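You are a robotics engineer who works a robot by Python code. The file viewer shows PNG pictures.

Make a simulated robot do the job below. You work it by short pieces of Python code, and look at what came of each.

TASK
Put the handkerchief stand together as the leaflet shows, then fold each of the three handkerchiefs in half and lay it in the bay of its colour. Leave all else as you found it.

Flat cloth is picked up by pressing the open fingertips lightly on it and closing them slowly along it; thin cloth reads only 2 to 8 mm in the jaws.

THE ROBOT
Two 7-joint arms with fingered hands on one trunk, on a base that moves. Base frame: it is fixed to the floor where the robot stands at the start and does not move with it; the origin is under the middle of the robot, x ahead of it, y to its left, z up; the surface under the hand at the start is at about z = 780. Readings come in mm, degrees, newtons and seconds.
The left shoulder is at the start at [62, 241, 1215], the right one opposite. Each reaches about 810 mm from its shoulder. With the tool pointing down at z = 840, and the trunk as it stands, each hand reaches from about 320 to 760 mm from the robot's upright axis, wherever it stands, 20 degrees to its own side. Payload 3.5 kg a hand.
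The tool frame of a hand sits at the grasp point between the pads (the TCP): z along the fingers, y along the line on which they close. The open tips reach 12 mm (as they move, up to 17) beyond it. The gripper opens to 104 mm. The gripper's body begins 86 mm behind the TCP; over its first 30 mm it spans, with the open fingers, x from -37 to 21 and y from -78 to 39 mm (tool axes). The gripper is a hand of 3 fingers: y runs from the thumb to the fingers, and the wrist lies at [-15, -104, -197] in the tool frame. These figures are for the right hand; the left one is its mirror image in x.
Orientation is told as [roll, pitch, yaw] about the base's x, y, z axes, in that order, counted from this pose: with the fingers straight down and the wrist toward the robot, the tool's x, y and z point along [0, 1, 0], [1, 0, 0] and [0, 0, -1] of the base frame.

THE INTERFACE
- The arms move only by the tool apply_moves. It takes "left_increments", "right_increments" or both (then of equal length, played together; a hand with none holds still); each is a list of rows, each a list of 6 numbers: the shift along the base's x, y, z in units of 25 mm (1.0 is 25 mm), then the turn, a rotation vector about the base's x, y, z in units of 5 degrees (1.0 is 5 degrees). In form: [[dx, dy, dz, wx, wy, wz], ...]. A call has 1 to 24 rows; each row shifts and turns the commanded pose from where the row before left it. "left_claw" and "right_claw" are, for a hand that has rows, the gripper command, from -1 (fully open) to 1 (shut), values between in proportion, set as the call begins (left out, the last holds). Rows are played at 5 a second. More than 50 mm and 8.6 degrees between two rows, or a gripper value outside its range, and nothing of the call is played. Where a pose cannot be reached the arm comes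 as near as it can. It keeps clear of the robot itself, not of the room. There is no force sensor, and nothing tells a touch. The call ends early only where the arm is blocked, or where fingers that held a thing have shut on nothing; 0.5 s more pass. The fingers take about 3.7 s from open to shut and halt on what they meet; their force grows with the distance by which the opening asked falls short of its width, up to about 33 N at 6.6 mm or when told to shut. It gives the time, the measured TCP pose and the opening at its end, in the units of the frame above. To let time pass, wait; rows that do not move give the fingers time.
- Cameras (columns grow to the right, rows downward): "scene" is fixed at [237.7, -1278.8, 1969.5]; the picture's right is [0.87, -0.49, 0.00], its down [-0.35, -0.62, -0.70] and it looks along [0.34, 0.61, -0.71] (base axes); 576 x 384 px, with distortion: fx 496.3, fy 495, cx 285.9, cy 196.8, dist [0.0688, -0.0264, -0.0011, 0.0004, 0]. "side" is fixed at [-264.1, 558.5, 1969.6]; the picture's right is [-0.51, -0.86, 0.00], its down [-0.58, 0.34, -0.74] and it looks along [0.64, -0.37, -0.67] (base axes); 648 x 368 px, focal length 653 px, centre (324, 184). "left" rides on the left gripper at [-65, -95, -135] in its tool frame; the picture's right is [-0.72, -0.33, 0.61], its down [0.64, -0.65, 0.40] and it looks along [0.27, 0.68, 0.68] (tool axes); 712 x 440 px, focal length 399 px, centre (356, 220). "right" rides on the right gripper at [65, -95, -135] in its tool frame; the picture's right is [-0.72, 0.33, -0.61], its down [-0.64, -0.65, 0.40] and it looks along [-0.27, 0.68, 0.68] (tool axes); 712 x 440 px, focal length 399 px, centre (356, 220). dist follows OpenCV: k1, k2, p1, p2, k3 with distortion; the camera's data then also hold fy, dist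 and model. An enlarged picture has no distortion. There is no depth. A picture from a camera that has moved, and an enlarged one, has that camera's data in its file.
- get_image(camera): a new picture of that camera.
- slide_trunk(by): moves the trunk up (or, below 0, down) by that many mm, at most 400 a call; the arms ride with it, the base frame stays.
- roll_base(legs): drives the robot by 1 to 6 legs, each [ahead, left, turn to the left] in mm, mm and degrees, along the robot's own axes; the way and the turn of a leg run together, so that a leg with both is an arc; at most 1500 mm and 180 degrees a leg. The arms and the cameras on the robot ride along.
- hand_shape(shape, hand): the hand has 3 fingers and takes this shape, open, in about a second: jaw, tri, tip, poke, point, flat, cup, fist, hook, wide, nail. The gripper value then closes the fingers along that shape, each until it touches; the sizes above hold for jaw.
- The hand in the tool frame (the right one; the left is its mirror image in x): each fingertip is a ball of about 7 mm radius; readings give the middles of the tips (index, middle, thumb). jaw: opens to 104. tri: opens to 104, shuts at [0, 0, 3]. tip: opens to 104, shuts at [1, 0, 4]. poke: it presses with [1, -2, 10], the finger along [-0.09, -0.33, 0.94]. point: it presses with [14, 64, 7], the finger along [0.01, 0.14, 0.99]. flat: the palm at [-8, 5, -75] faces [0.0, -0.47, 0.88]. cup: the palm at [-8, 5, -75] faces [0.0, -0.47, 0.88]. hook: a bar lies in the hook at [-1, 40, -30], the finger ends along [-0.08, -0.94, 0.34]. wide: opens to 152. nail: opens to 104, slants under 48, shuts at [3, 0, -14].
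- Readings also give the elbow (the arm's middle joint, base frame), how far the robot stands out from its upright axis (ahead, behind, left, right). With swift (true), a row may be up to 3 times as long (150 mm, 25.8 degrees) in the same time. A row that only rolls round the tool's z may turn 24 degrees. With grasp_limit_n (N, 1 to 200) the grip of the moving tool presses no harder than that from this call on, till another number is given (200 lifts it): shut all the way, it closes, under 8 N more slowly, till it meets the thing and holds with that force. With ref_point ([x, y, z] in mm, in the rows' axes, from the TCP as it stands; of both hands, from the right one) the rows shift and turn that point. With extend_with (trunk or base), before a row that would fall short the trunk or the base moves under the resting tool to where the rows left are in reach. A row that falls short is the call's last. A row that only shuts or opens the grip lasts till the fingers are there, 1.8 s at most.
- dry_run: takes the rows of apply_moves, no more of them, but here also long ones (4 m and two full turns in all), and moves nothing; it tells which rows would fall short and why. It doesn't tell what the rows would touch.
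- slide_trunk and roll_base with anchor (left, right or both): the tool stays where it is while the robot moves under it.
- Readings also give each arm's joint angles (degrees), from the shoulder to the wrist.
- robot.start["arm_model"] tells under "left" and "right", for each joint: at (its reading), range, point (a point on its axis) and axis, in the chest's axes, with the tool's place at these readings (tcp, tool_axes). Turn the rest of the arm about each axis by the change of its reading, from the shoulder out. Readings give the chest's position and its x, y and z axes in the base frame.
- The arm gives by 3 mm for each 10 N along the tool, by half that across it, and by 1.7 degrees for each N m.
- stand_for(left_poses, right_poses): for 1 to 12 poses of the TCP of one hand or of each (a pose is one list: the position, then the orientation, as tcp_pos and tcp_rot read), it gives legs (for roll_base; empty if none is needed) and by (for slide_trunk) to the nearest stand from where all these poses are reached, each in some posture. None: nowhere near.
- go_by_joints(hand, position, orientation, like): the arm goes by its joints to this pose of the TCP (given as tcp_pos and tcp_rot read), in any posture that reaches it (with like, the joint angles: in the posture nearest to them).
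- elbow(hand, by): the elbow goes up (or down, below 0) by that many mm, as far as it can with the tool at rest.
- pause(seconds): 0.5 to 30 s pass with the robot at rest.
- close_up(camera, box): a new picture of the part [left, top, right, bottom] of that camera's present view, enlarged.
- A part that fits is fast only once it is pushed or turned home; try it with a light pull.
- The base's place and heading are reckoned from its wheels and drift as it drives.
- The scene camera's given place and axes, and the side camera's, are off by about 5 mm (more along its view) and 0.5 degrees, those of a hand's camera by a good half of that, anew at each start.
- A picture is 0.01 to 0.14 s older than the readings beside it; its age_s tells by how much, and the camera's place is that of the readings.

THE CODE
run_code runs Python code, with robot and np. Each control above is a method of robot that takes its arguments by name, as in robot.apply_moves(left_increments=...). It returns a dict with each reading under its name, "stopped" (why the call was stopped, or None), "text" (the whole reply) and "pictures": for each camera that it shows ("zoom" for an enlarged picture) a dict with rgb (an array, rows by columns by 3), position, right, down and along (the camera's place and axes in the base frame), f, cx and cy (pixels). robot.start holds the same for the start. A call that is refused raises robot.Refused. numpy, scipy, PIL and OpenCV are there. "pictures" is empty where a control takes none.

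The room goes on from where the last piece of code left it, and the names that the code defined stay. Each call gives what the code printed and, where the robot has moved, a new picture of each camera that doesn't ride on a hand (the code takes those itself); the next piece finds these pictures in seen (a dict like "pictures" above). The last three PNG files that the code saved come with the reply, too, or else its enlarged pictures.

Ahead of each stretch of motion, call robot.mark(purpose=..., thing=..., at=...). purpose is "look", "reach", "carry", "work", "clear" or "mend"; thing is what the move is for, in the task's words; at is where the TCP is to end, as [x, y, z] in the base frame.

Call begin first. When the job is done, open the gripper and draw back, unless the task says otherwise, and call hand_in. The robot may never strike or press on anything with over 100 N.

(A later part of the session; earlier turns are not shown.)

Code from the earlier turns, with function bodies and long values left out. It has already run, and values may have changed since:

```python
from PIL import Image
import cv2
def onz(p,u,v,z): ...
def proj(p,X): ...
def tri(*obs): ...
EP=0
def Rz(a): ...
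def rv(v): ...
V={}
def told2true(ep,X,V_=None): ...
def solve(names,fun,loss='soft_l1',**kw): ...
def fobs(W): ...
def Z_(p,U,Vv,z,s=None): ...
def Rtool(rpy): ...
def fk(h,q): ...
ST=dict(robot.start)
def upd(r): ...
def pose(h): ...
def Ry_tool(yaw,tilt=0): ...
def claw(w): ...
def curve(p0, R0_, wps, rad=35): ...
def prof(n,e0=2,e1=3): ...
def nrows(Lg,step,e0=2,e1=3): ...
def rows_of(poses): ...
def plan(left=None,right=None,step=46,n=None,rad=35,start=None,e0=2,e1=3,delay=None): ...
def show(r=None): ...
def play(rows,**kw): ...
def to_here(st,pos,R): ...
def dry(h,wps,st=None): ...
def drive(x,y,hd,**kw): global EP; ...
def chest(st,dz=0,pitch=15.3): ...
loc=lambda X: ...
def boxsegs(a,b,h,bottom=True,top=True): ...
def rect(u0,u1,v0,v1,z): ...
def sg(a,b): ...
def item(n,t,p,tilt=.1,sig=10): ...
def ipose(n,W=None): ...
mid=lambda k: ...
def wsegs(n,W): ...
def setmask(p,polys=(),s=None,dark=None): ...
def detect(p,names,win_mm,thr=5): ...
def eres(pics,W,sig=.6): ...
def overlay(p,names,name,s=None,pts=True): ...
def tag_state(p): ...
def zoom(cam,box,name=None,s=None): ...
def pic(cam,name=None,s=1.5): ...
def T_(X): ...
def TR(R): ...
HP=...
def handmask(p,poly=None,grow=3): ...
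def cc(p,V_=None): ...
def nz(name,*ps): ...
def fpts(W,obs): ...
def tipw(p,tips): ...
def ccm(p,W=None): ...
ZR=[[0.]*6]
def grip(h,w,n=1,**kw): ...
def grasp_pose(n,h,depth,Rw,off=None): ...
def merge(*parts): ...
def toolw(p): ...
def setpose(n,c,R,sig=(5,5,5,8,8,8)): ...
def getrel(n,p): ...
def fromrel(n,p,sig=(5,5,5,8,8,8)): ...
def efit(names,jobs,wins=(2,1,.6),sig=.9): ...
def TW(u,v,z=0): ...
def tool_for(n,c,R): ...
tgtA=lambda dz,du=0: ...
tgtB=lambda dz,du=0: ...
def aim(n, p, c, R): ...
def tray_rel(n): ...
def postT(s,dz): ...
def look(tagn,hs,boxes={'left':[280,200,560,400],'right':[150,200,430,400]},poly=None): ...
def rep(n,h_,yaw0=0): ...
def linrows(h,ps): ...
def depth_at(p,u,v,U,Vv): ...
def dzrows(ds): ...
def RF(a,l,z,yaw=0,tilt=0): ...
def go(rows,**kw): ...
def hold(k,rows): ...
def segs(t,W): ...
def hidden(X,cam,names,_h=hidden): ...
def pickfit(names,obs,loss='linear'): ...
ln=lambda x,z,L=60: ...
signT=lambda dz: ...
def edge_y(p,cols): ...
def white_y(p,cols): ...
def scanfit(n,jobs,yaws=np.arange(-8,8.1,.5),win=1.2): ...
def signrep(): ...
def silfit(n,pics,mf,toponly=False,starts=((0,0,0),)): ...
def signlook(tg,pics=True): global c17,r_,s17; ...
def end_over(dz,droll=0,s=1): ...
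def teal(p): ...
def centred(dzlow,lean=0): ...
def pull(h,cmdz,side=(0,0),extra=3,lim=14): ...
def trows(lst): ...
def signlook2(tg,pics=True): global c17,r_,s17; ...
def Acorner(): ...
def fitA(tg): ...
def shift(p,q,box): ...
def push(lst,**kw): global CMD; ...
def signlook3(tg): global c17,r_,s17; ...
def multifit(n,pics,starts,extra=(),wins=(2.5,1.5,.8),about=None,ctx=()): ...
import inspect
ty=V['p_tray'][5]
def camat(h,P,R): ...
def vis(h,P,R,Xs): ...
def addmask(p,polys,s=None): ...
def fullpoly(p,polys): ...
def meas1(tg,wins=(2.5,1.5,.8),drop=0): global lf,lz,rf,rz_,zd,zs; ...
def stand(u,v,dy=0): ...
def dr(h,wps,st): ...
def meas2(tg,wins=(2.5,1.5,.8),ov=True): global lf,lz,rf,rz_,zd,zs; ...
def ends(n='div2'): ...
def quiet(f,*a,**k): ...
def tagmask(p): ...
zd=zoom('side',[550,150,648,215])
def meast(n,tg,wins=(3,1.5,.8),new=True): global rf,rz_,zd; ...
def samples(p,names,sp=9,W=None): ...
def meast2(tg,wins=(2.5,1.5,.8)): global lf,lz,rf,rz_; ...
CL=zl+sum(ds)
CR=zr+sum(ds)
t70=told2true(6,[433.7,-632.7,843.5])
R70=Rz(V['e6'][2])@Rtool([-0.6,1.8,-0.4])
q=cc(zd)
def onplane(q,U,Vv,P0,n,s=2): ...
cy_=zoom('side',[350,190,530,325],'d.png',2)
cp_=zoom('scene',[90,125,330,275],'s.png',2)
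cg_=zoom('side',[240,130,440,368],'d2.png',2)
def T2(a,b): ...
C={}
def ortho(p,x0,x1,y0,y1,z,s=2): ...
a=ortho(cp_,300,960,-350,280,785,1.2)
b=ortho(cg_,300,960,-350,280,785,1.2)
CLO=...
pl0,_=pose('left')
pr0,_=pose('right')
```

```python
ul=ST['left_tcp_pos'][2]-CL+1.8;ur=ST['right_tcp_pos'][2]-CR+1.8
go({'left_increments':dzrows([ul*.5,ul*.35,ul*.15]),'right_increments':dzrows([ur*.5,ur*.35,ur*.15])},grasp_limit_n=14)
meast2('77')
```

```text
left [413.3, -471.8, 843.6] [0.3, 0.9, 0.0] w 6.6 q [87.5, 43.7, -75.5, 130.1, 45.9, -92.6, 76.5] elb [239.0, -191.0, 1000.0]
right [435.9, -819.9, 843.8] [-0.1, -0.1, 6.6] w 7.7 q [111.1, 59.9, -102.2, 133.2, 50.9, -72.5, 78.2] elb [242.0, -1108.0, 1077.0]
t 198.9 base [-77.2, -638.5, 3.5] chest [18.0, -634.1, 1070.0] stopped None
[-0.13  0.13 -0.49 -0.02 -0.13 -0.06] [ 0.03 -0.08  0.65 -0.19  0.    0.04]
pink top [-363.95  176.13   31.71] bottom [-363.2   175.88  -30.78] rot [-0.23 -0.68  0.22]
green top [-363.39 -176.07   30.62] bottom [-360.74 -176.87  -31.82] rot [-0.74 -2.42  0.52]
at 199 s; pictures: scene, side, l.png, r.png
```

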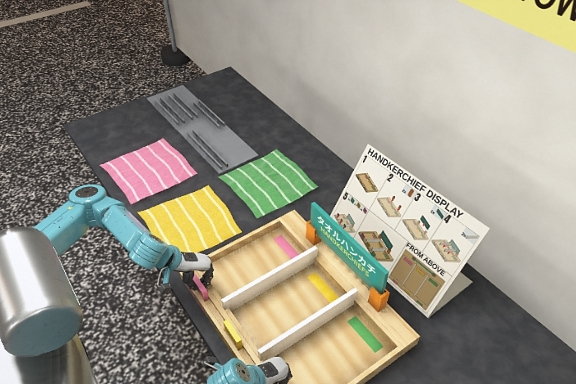

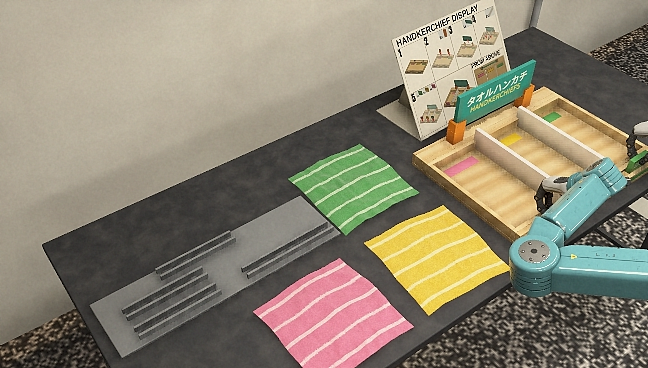

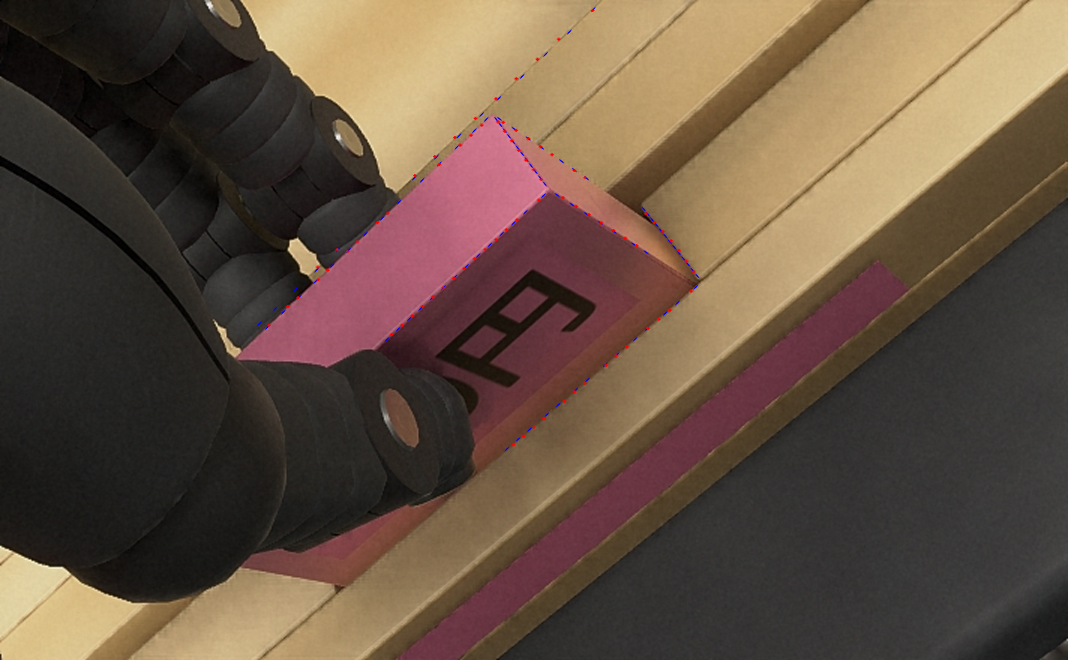

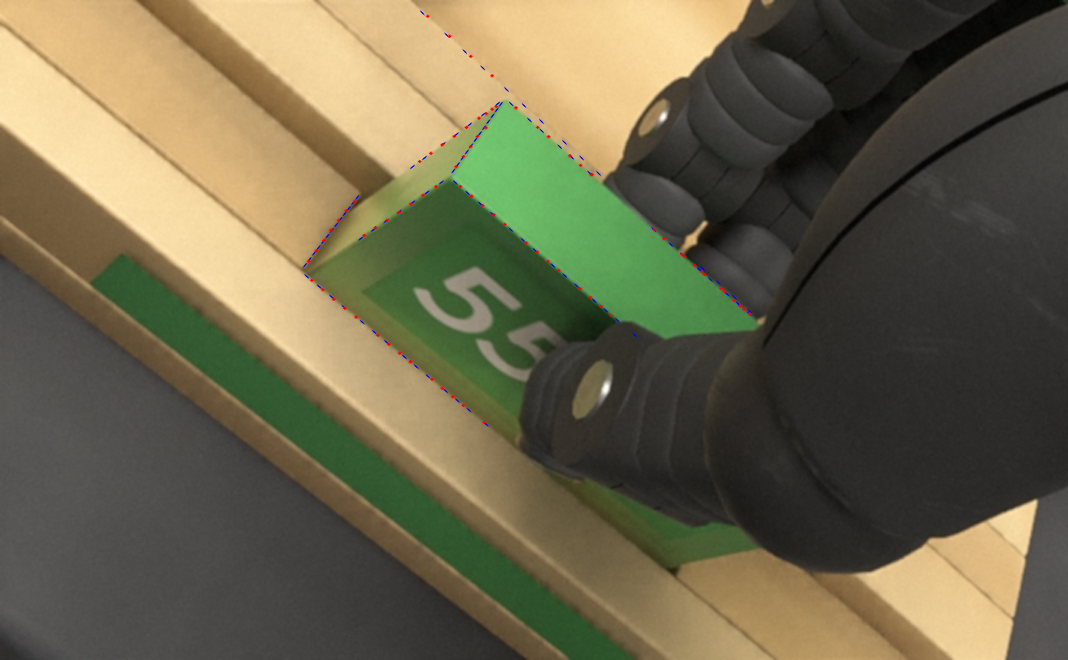

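```python
pl0,_=pose('left');pr0,_=pose('right')
a,Ra=RF(585,-7.5,888,-94.3);b,Rb=RF(385,7.5,888,85.7)
rows=hold(3,plan(left=[(pl0+[0,0,48],None),(a,Ra)],right=[(pr0+[0,0,48],None),(b,Rb)],n=16,rad=16))
print(np.cumsum(np.array(rows['left_increments'])*[25,25,25,5,5,5],0).round(0)[3:9])
t=robot.dry_run(**rows)['text'];print(t[:100])
def clothstand(c,ahead=485,left=0):
    p=np.r_[c,0]-Rz(ty)@[ahead,left,0];return p
if t.startswith('every'):
    robot.mark(purpose='clear',thing='pink and green price tags',at=[float(x) for x in a])
    play(rows,left_claw=claw(60),right_claw=claw(60));show()
    robot.mark(purpose='reach',thing='yellow handkerchief',at=[float(x) for x in T_([590,-196,794])])
    x,y,_=T_(clothstand(CLO['yellow'][0])+[5,-3,0]);drive(x,y,ty-V['e%d'%EP][2]);show();print(ST['left_fingertips'],ST['right_fingertips'])
    L=look('78',['left','right'],poly=HP);lf,lz=L['left'];rf,rz_=L['right']
    overlay(lf,['tray','div1','div2','pink','yellow'],'l.png');overlay(rf,['tray'],'r.png')
```

```text
[[  0.   0.  14.   0.   0.   0.]
 [  0.  -0.  40.  -0.  -0.  -0.]
 [  6.  -9.  48.  -0.  -0.  -6.]
 [ 14. -21.  47.  -0.  -0. -14.]
 [ 22. -32.  47.  -0.  -0. -21.]
 [ 29. -43.  47.  -0.  -0. -28.]]
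every row is in reach
left fingertips at the last pose, as now bent (base frame): [[501.0, -619.0, 8
left [506.6, -609.8, 888.6] [0.3, -0.1, -91.0] w 61.2 q [95.4, 14.0, -67.3, 68.2, 98.6, -77.6, -44.1] elb [316.0, -327.0, 1023.0]
right [306.3, -606.9, 888.9] [0.0, 0.0, 89.1] w 61.2 q [114.5, 31.8, -94.5, 126.6, 89.6, -49.1, 11.4] elb [329.0, -991.0, 1104.0]
t 204.6 base [-77.2, -638.5, 3.5] chest [18.5, -634.0, 1068.3] stopped None
left [596.2, -193.7, 888.7] [0.3, -0.1, -89.8] w 61.2 q [95.4, 14.0, -67.3, 68.2, 98.6, -77.5, -44.0] elb [400.0, 85.0, 1023.0]
right [395.9, -194.7, 889.1] [-0.1, 0.0, 90.2] w 61.2 q [114.5, 31.9, -94.5, 126.6, 89.6, -49.1, 11.4] elb [426.0, -578.0, 1104.0]
t 207.2 base [14.9, -236.3, 4.6] chest [108.6, -227.4, 1068.4] stopped None
[[-6.0, 37.3, 3.5], [10.9, 36.8, 4.6], [-0.1, -37.9, 3.7]] [[6.8, 36.7, 4.3], [-10.7, 36.9, 4.5], [-0.3, -38.6, 2.9]]
at 207 s; pictures: scene, side, l.png, r.png
```

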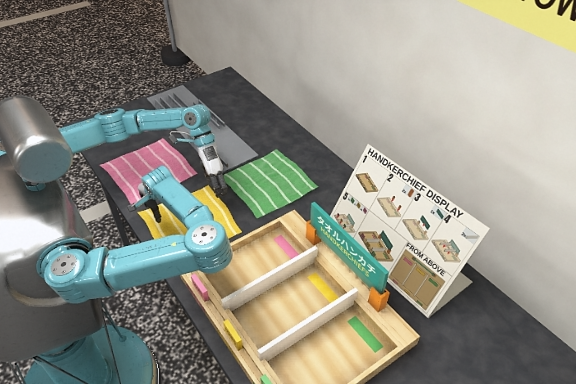

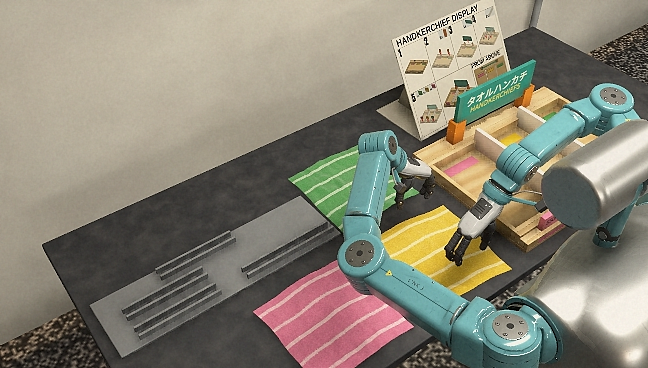

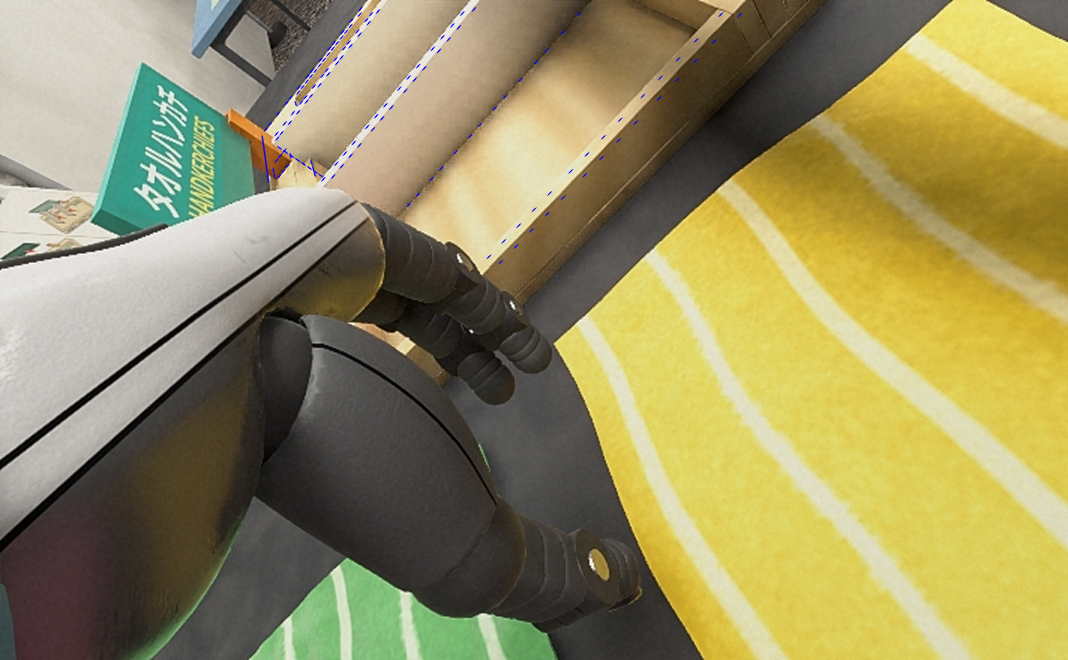

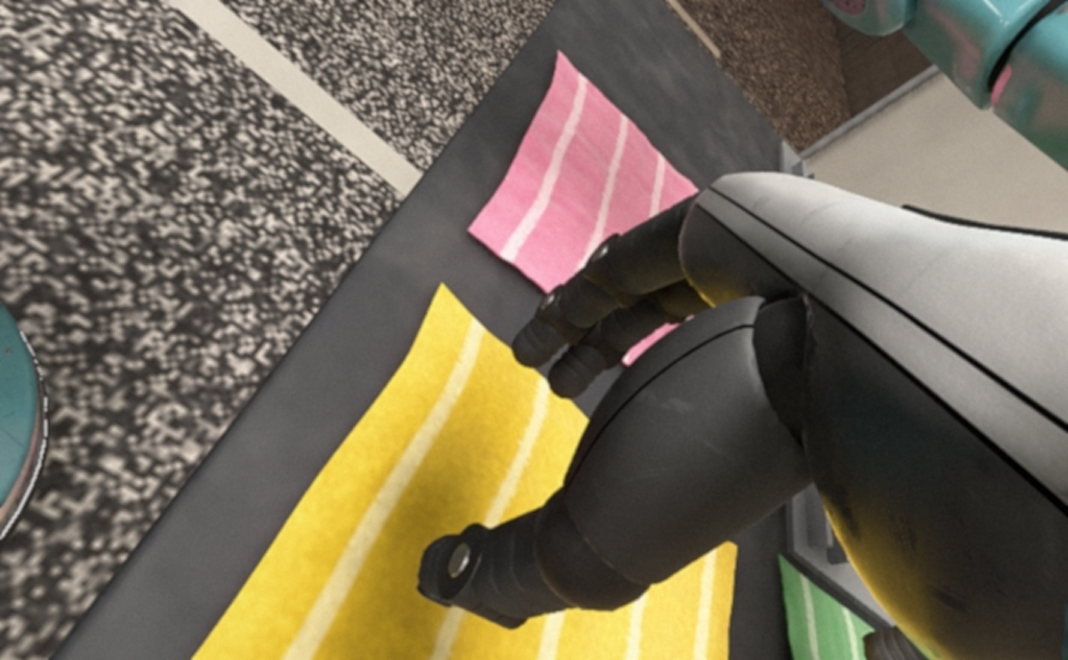

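```python
def wfit(obs):
    en='e%d'%EP
    def f(W): return np.concatenate([proj(cc(p,W),[X])[0]-np.array([U,Vv])/1.5 for p,X,U,Vv in obs])
    sd=solve([en],f,'linear');print('res',f(V).round(1),V[en],sd[en])
wfit([(lf,[619,-320.5,784.6],555,344),(rf,[359.7,-76.5,787.3],442,282),(rf,[611.7,-71.1,785.4],738,544),(rf,[353.3,-32.4,786.9],469,231),(rf,[314.8,215.9,785],559,50)])
def pinchposes(n,z,half=100):
    c,yw=CLO[n];d=Rz(yw)@[1,0,0];c=np.r_[c,z]
    return (T_(c+half*d),TR(Ry_tool(yw-90))),(T_(c-half*d),TR(Ry_tool(yw+90)))
print(pinchposes('yellow',795)[0][0],pinchposes('yellow',795)[1][0])
overlay(lf,['tray','div1','div2','pink','yellow'],'l.png')
print(Z_(lf,975,-10,785))
```

```text
res [-0.6 -0.4  0.9 -0.5 -0.4  0.2  0.1 -0.3 -0.9  0.3] [ -2.19 -16.27   1.54] [0.56 1.23 0.13]
[ 593.36 -195.44  795.  ] [ 393.36 -195.3   795.  ]
[ 365.09 -322.35  785.  ]
at 207 s; pictures: l.png
```

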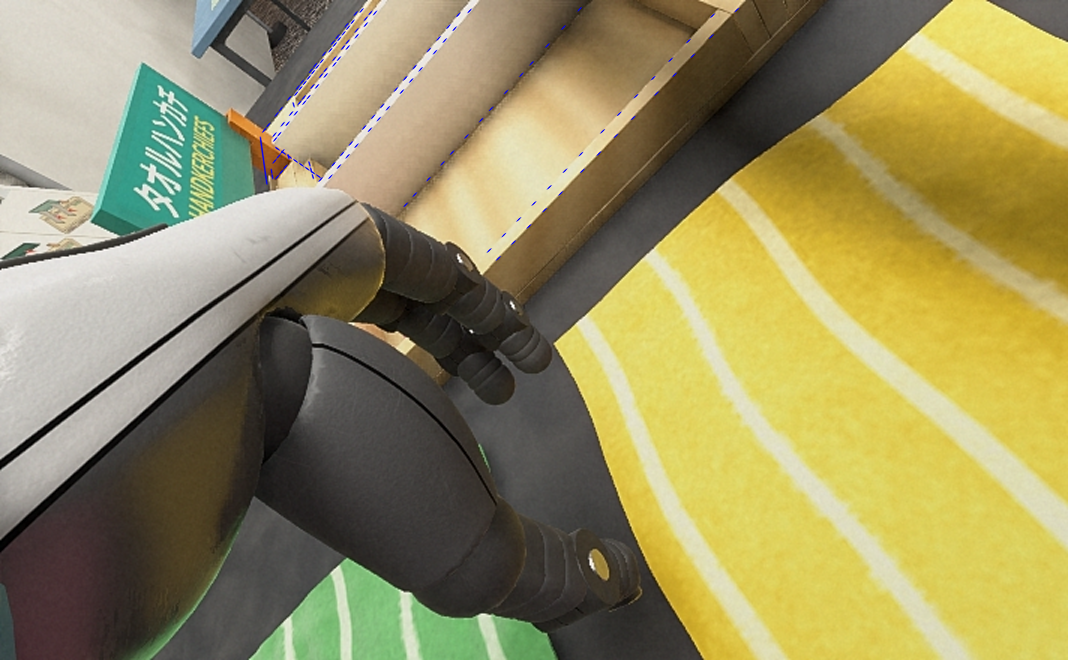

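```python
CLO['yellow']=(np.array([487.5,-198.3]),1.5)
(a,Ra),(b,Rb)=pinchposes('yellow',799);Ra=Ra@rv([-.8,0,0]);Rb=Rb@rv([-.8,0,0])
robot.mark(purpose='reach',thing='yellow handkerchief',at=[float(x) for x in a-[0,0,6]])
rows=plan(left=[(a,Ra)],right=[(b,Rb)],n=6,e0=2,e1=3)
for k in rows:rows[k]+=dzrows([-3.5,-2.5])
go(rows);CZ=793;print(ST['left_fingertips'],ST['right_fingertips'])
lf=pic('left','l.png');rf=pic('right','r.png');zd=zoom('side',[350,170,530,325],'d.png',2)
```

```text
left [591.5, -194.3, 793.1] [-0.1, -0.7, -90.1] w 61.6 q [85.2, 14.2, -69.1, 67.5, 94.0, -70.6, -49.7] elb [388.0, 86.0, 970.0]
right [391.4, -193.9, 793.5] [0.3, -0.6, 90.2] w 60.5 q [103.0, 31.0, -103.4, 125.7, 70.8, -42.6, 15.0] elb [430.0, -574.0, 1046.0]
t 209.3 base [15.0, -235.8, 4.6] chest [108.9, -226.6, 1068.4] stopped None
[[-6.0, 37.3, 3.5], [10.9, 36.8, 4.6], [-0.1, -37.9, 3.7]] [[6.8, 36.7, 4.3], [-10.7, 36.9, 4.5], [0.3, -37.4, 2.6]]
at 209 s; pictures: scene, side, l.png, r.png, d.png
```

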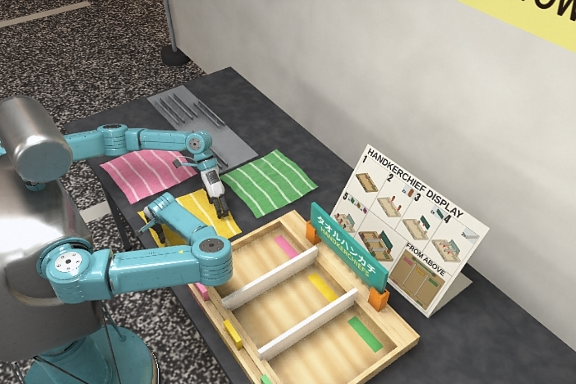

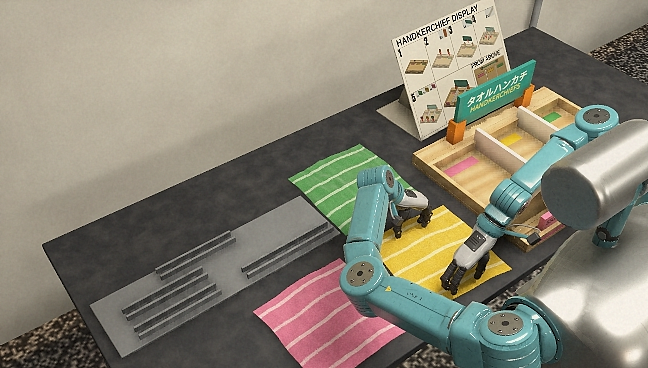

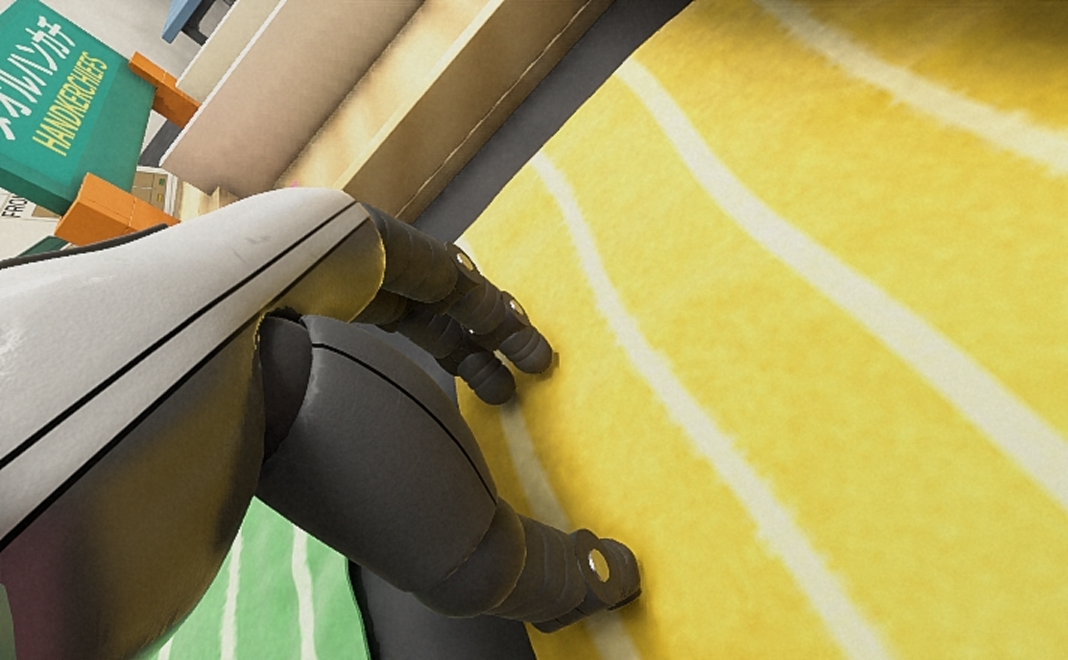

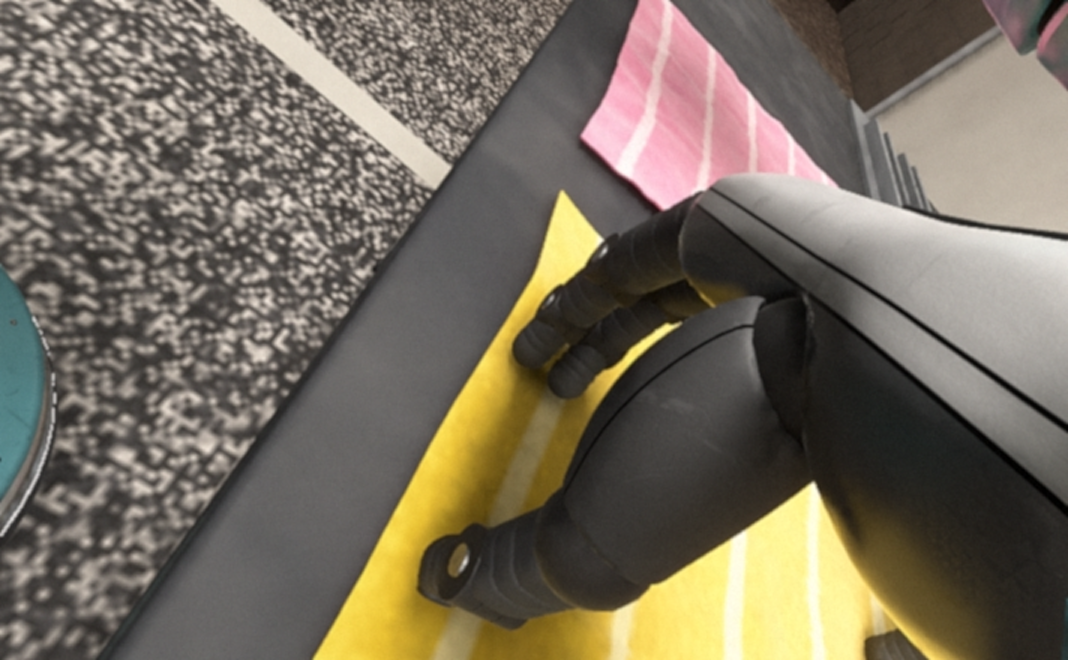

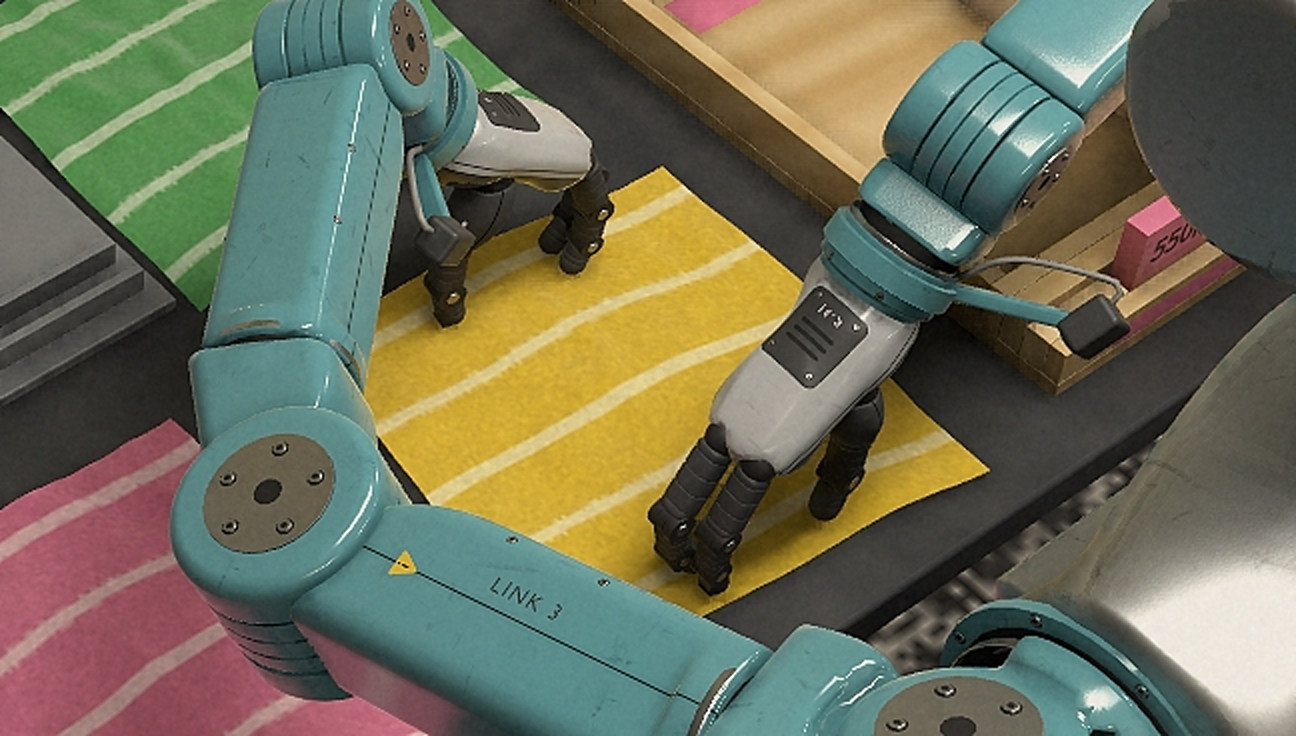

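```python
go({'left_increments':dzrows([-2.5]),'right_increments':dzrows([-2.5])});CZ-=2.5;print(CZ,ST['left_fingertips'],ST['right_fingertips'])
```

```text
left [591.5, -194.6, 792.5] [0.0, -0.8, -90.0] w 60.2 q [85.1, 14.2, -69.1, 67.4, 93.9, -70.5, -49.8] elb [388.0, 86.0, 970.0]
right [391.1, -193.7, 792.8] [0.2, -0.6, 90.3] w 59.5 q [102.9, 31.0, -103.4, 125.7, 70.6, -42.6, 15.0] elb [430.0, -573.0, 1045.0]
t 210.1 base [15.0, -235.9, 4.6] chest [108.4, -226.7, 1068.5] stopped None
790.5 [[-6.0, 37.3, 3.5], [10.9, 36.8, 4.6], [-0.5, -38.3, 2.3]] [[6.8, 36.7, 4.3], [-10.7, 36.9, 4.5], [0.3, -37.4, 2.6]]
at 210 s; pictures: scene, side
```

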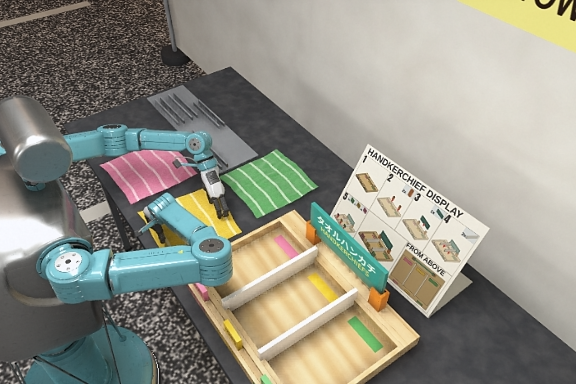

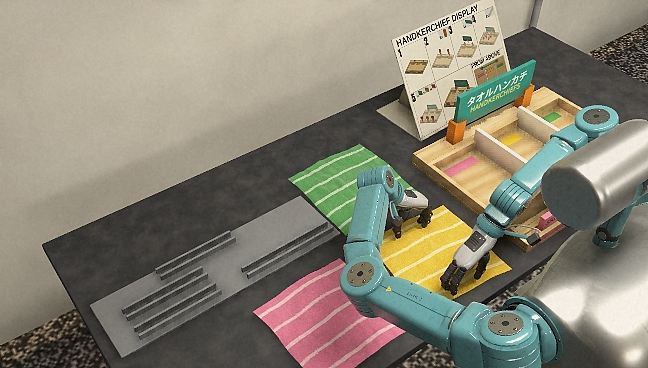

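```python
robot.mark(purpose='work',thing='yellow handkerchief',at=[float(x) for x in ST['left_tcp_pos']])
play({'left_increments':ZR*4,'right_increments':ZR*4},left_claw=1,right_claw=1,grasp_limit_n=20);show();print(ST['left_fingertips'],ST['right_fingertips'])
lf=pic('left','l.png');rf=pic('right','r.png');zd=zoom('side',[350,170,530,325],'d.png',2)
```

```text
left [590.9, -194.7, 792.1] [-0.1, -0.8, -90.1] w 3.1 q [85.0, 14.2, -69.1, 67.6, 93.9, -70.5, -49.7] elb [388.0, 86.0, 969.0]
right [392.2, -193.2, 794.1] [-0.2, -1.0, 89.9] w 0.0 q [102.8, 31.2, -103.2, 126.0, 69.6, -42.6, 15.9] elb [430.0, -574.0, 1045.0]
t 213.6 base [15.0, -235.9, 4.6] chest [108.4, -226.8, 1068.5] stopped None
[[-5.3, -6.0, 1.2], [10.0, 7.2, 2.4], [4.1, -8.9, 0.2]] [[6.9, -5.3, 1.3], [-11.7, -3.2, 2.8], [-1.6, -11.0, 1.5]]
at 214 s; pictures: scene, side, l.png, r.png, d.png
```

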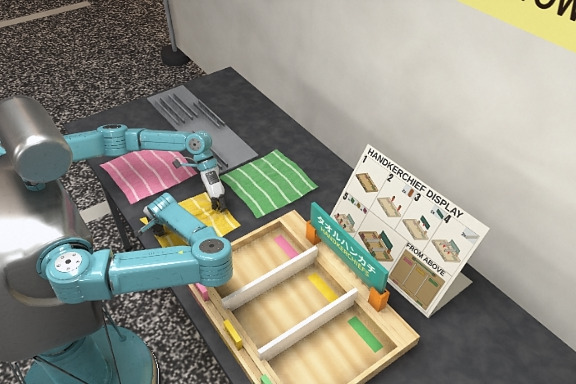

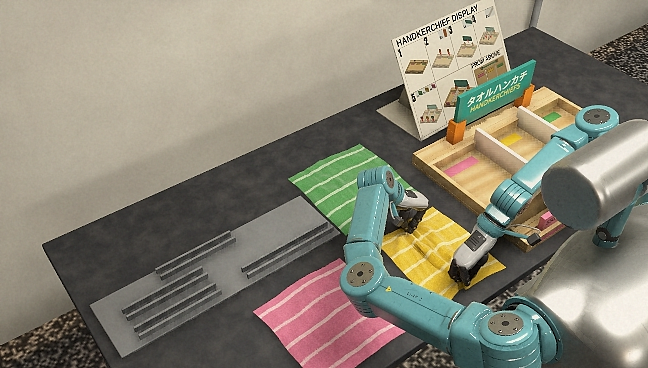

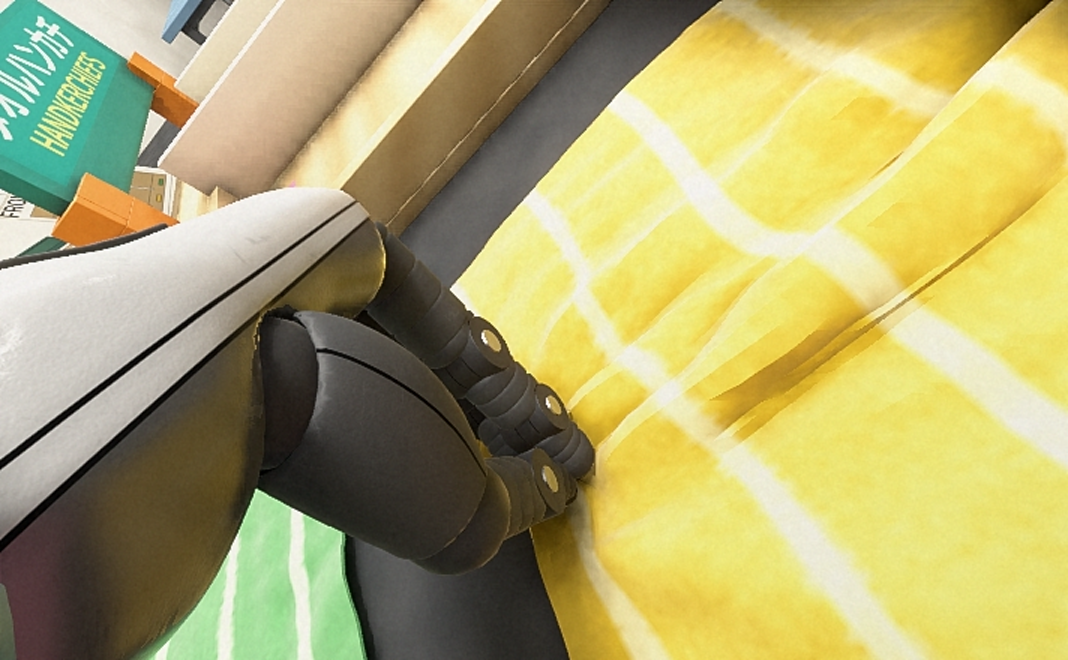

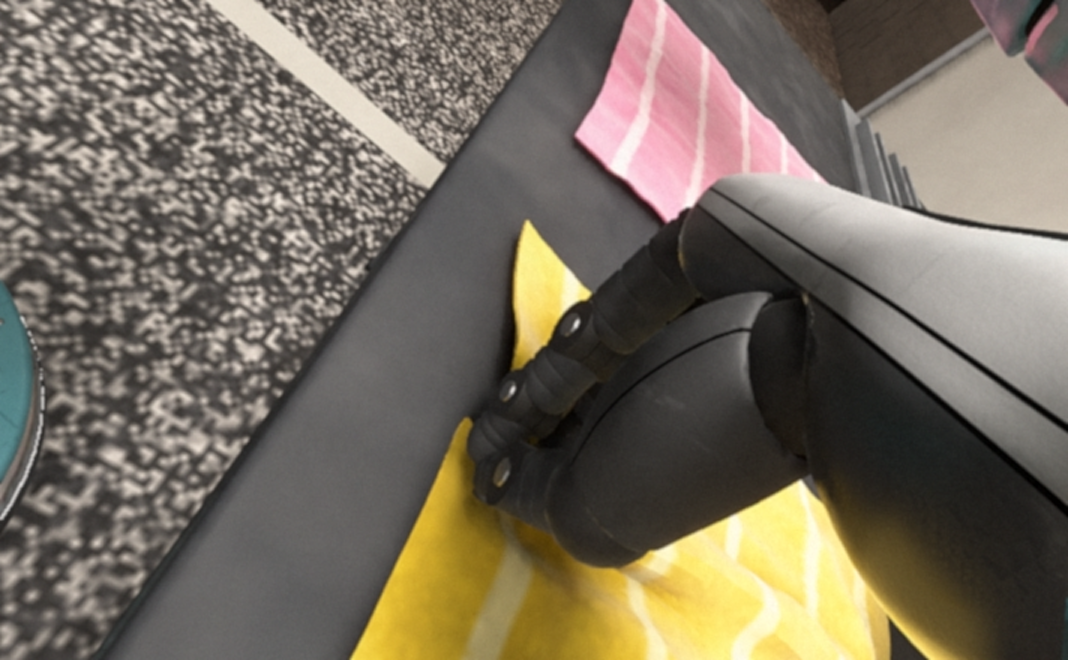

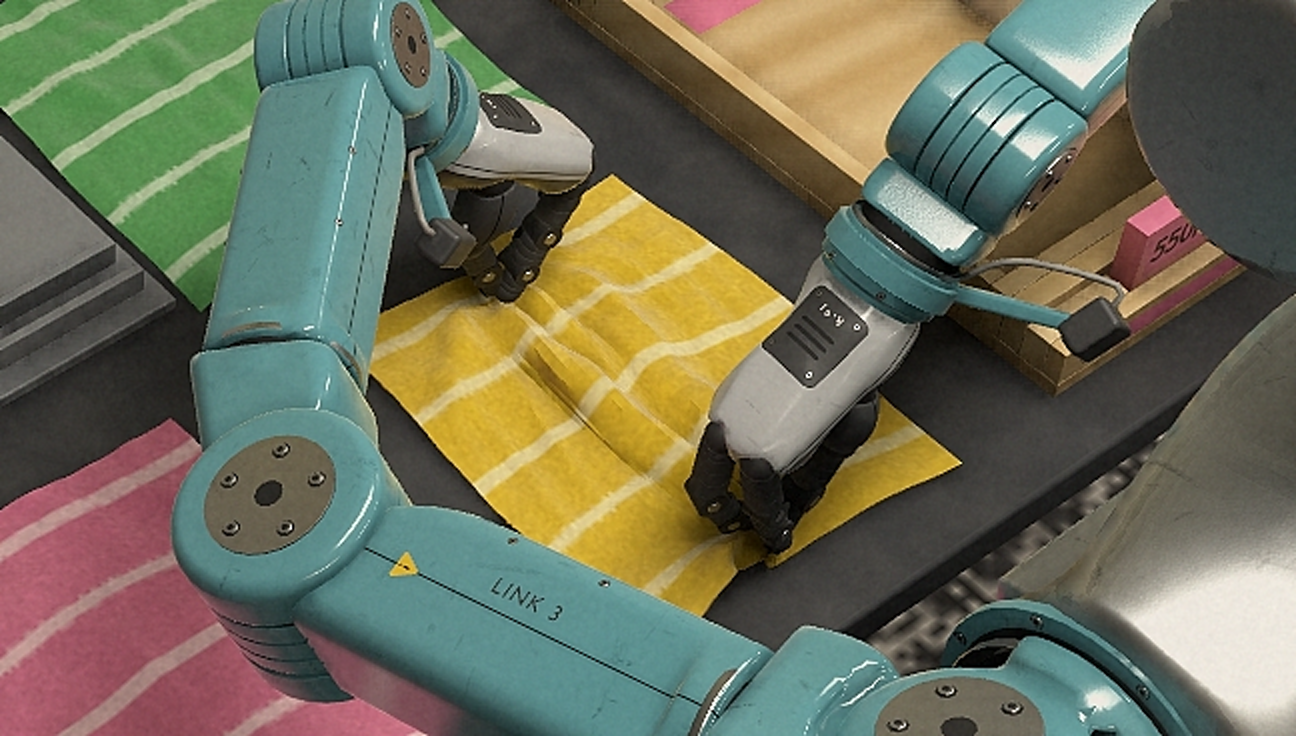

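```python
z1=zoom('side',[400,195,445,225],'d.png',2);z2=zoom('side',[438,265,483,295],'d2.png',2);z3=zoom('scene',[165,185,245,240],'s.png',2)
```

```text
at 214 s; pictures: d.png, d2.png, s.png
```

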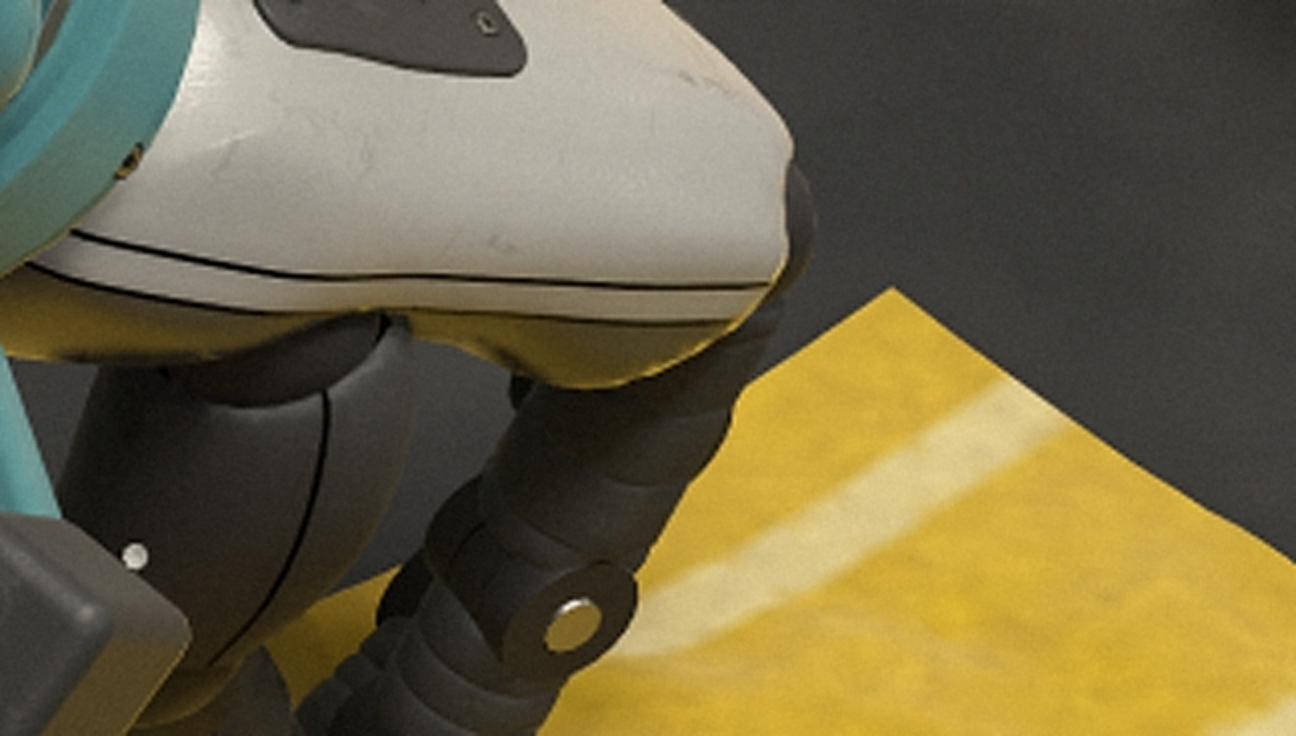

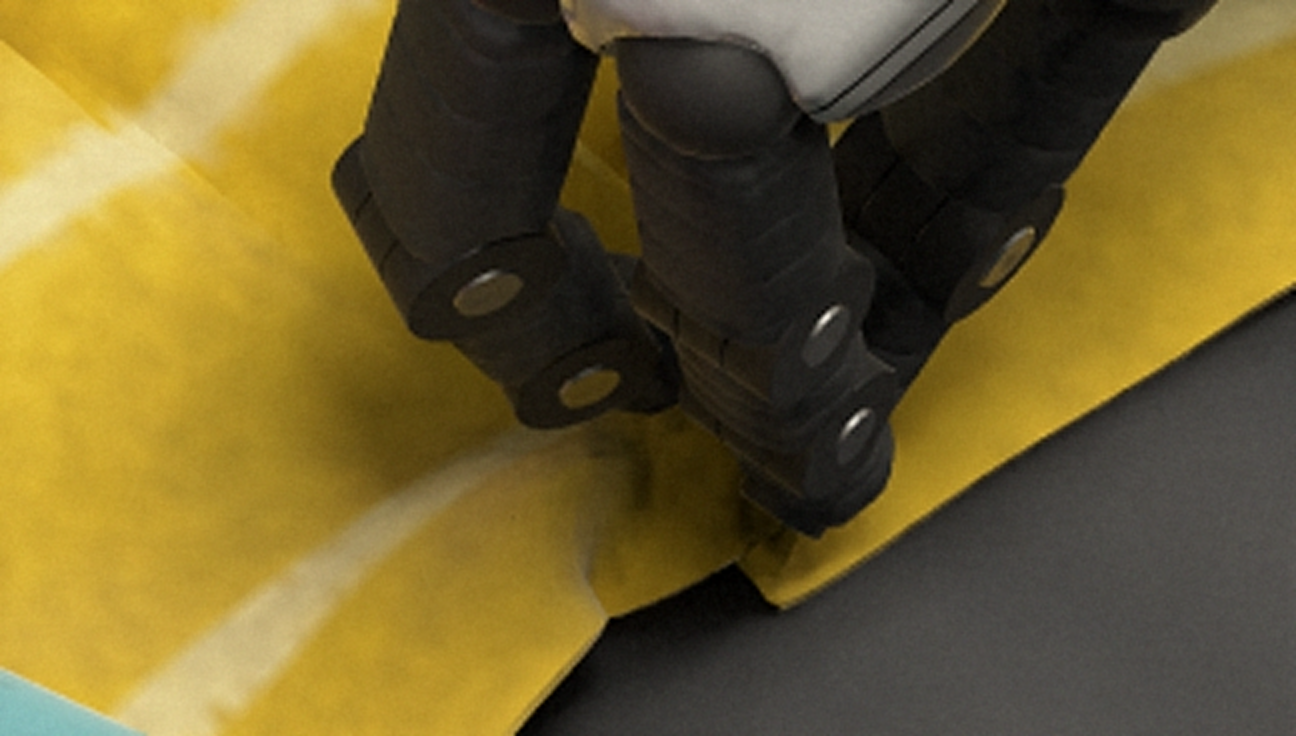

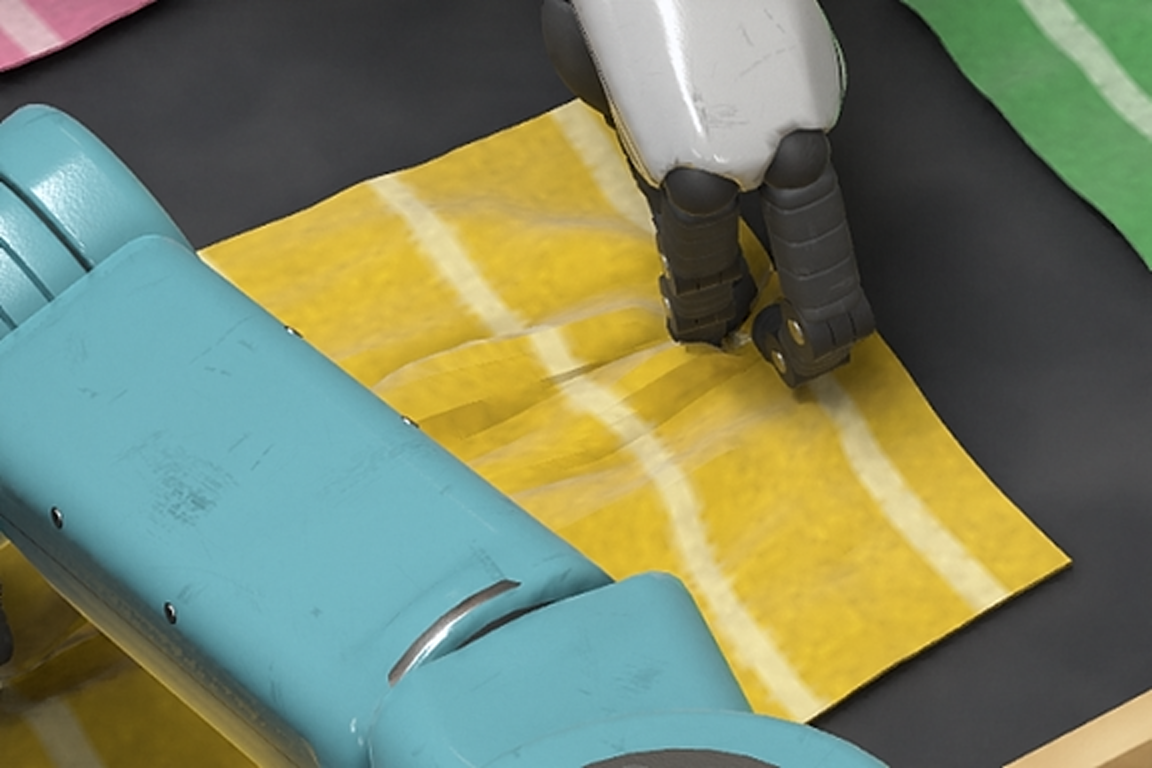

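```python
ds=[3,5,7,8,8,6]
go({'left_increments':dzrows(ds),'right_increments':dzrows(ds)});CZ+=sum(ds);print(ST['left_fingertips'],ST['right_fingertips'])
lf=pic('left','l.png');zd=zoom('side',[350,170,530,325],'d.png',2);z3=zoom('scene',[130,165,270,270],'s.png',2)
```

```text
left [591.1, -194.3, 828.1] [-0.1, -0.8, -90.1] w 2.1 q [88.9, 14.9, -69.1, 69.4, 96.2, -72.5, -46.9] elb [393.0, 90.0, 989.0]
right [391.0, -194.4, 827.8] [0.1, -0.7, 89.8] w 0.0 q [106.8, 31.8, -100.0, 127.7, 76.0, -45.1, 15.4] elb [429.0, -577.0, 1065.0]
t 215.5 base [15.0, -235.8, 4.6] chest [108.9, -226.6, 1068.3] stopped None
[[-5.3, -6.0, 1.2], [11.0, 5.8, 1.7], [4.0, -7.4, -0.2]] [[6.3, -4.1, 0.8], [-12.6, -2.5, 2.5], [-2.3, -9.4, 1.3]]
at 216 s; pictures: scene, side, l.png, d.png, s.png
```

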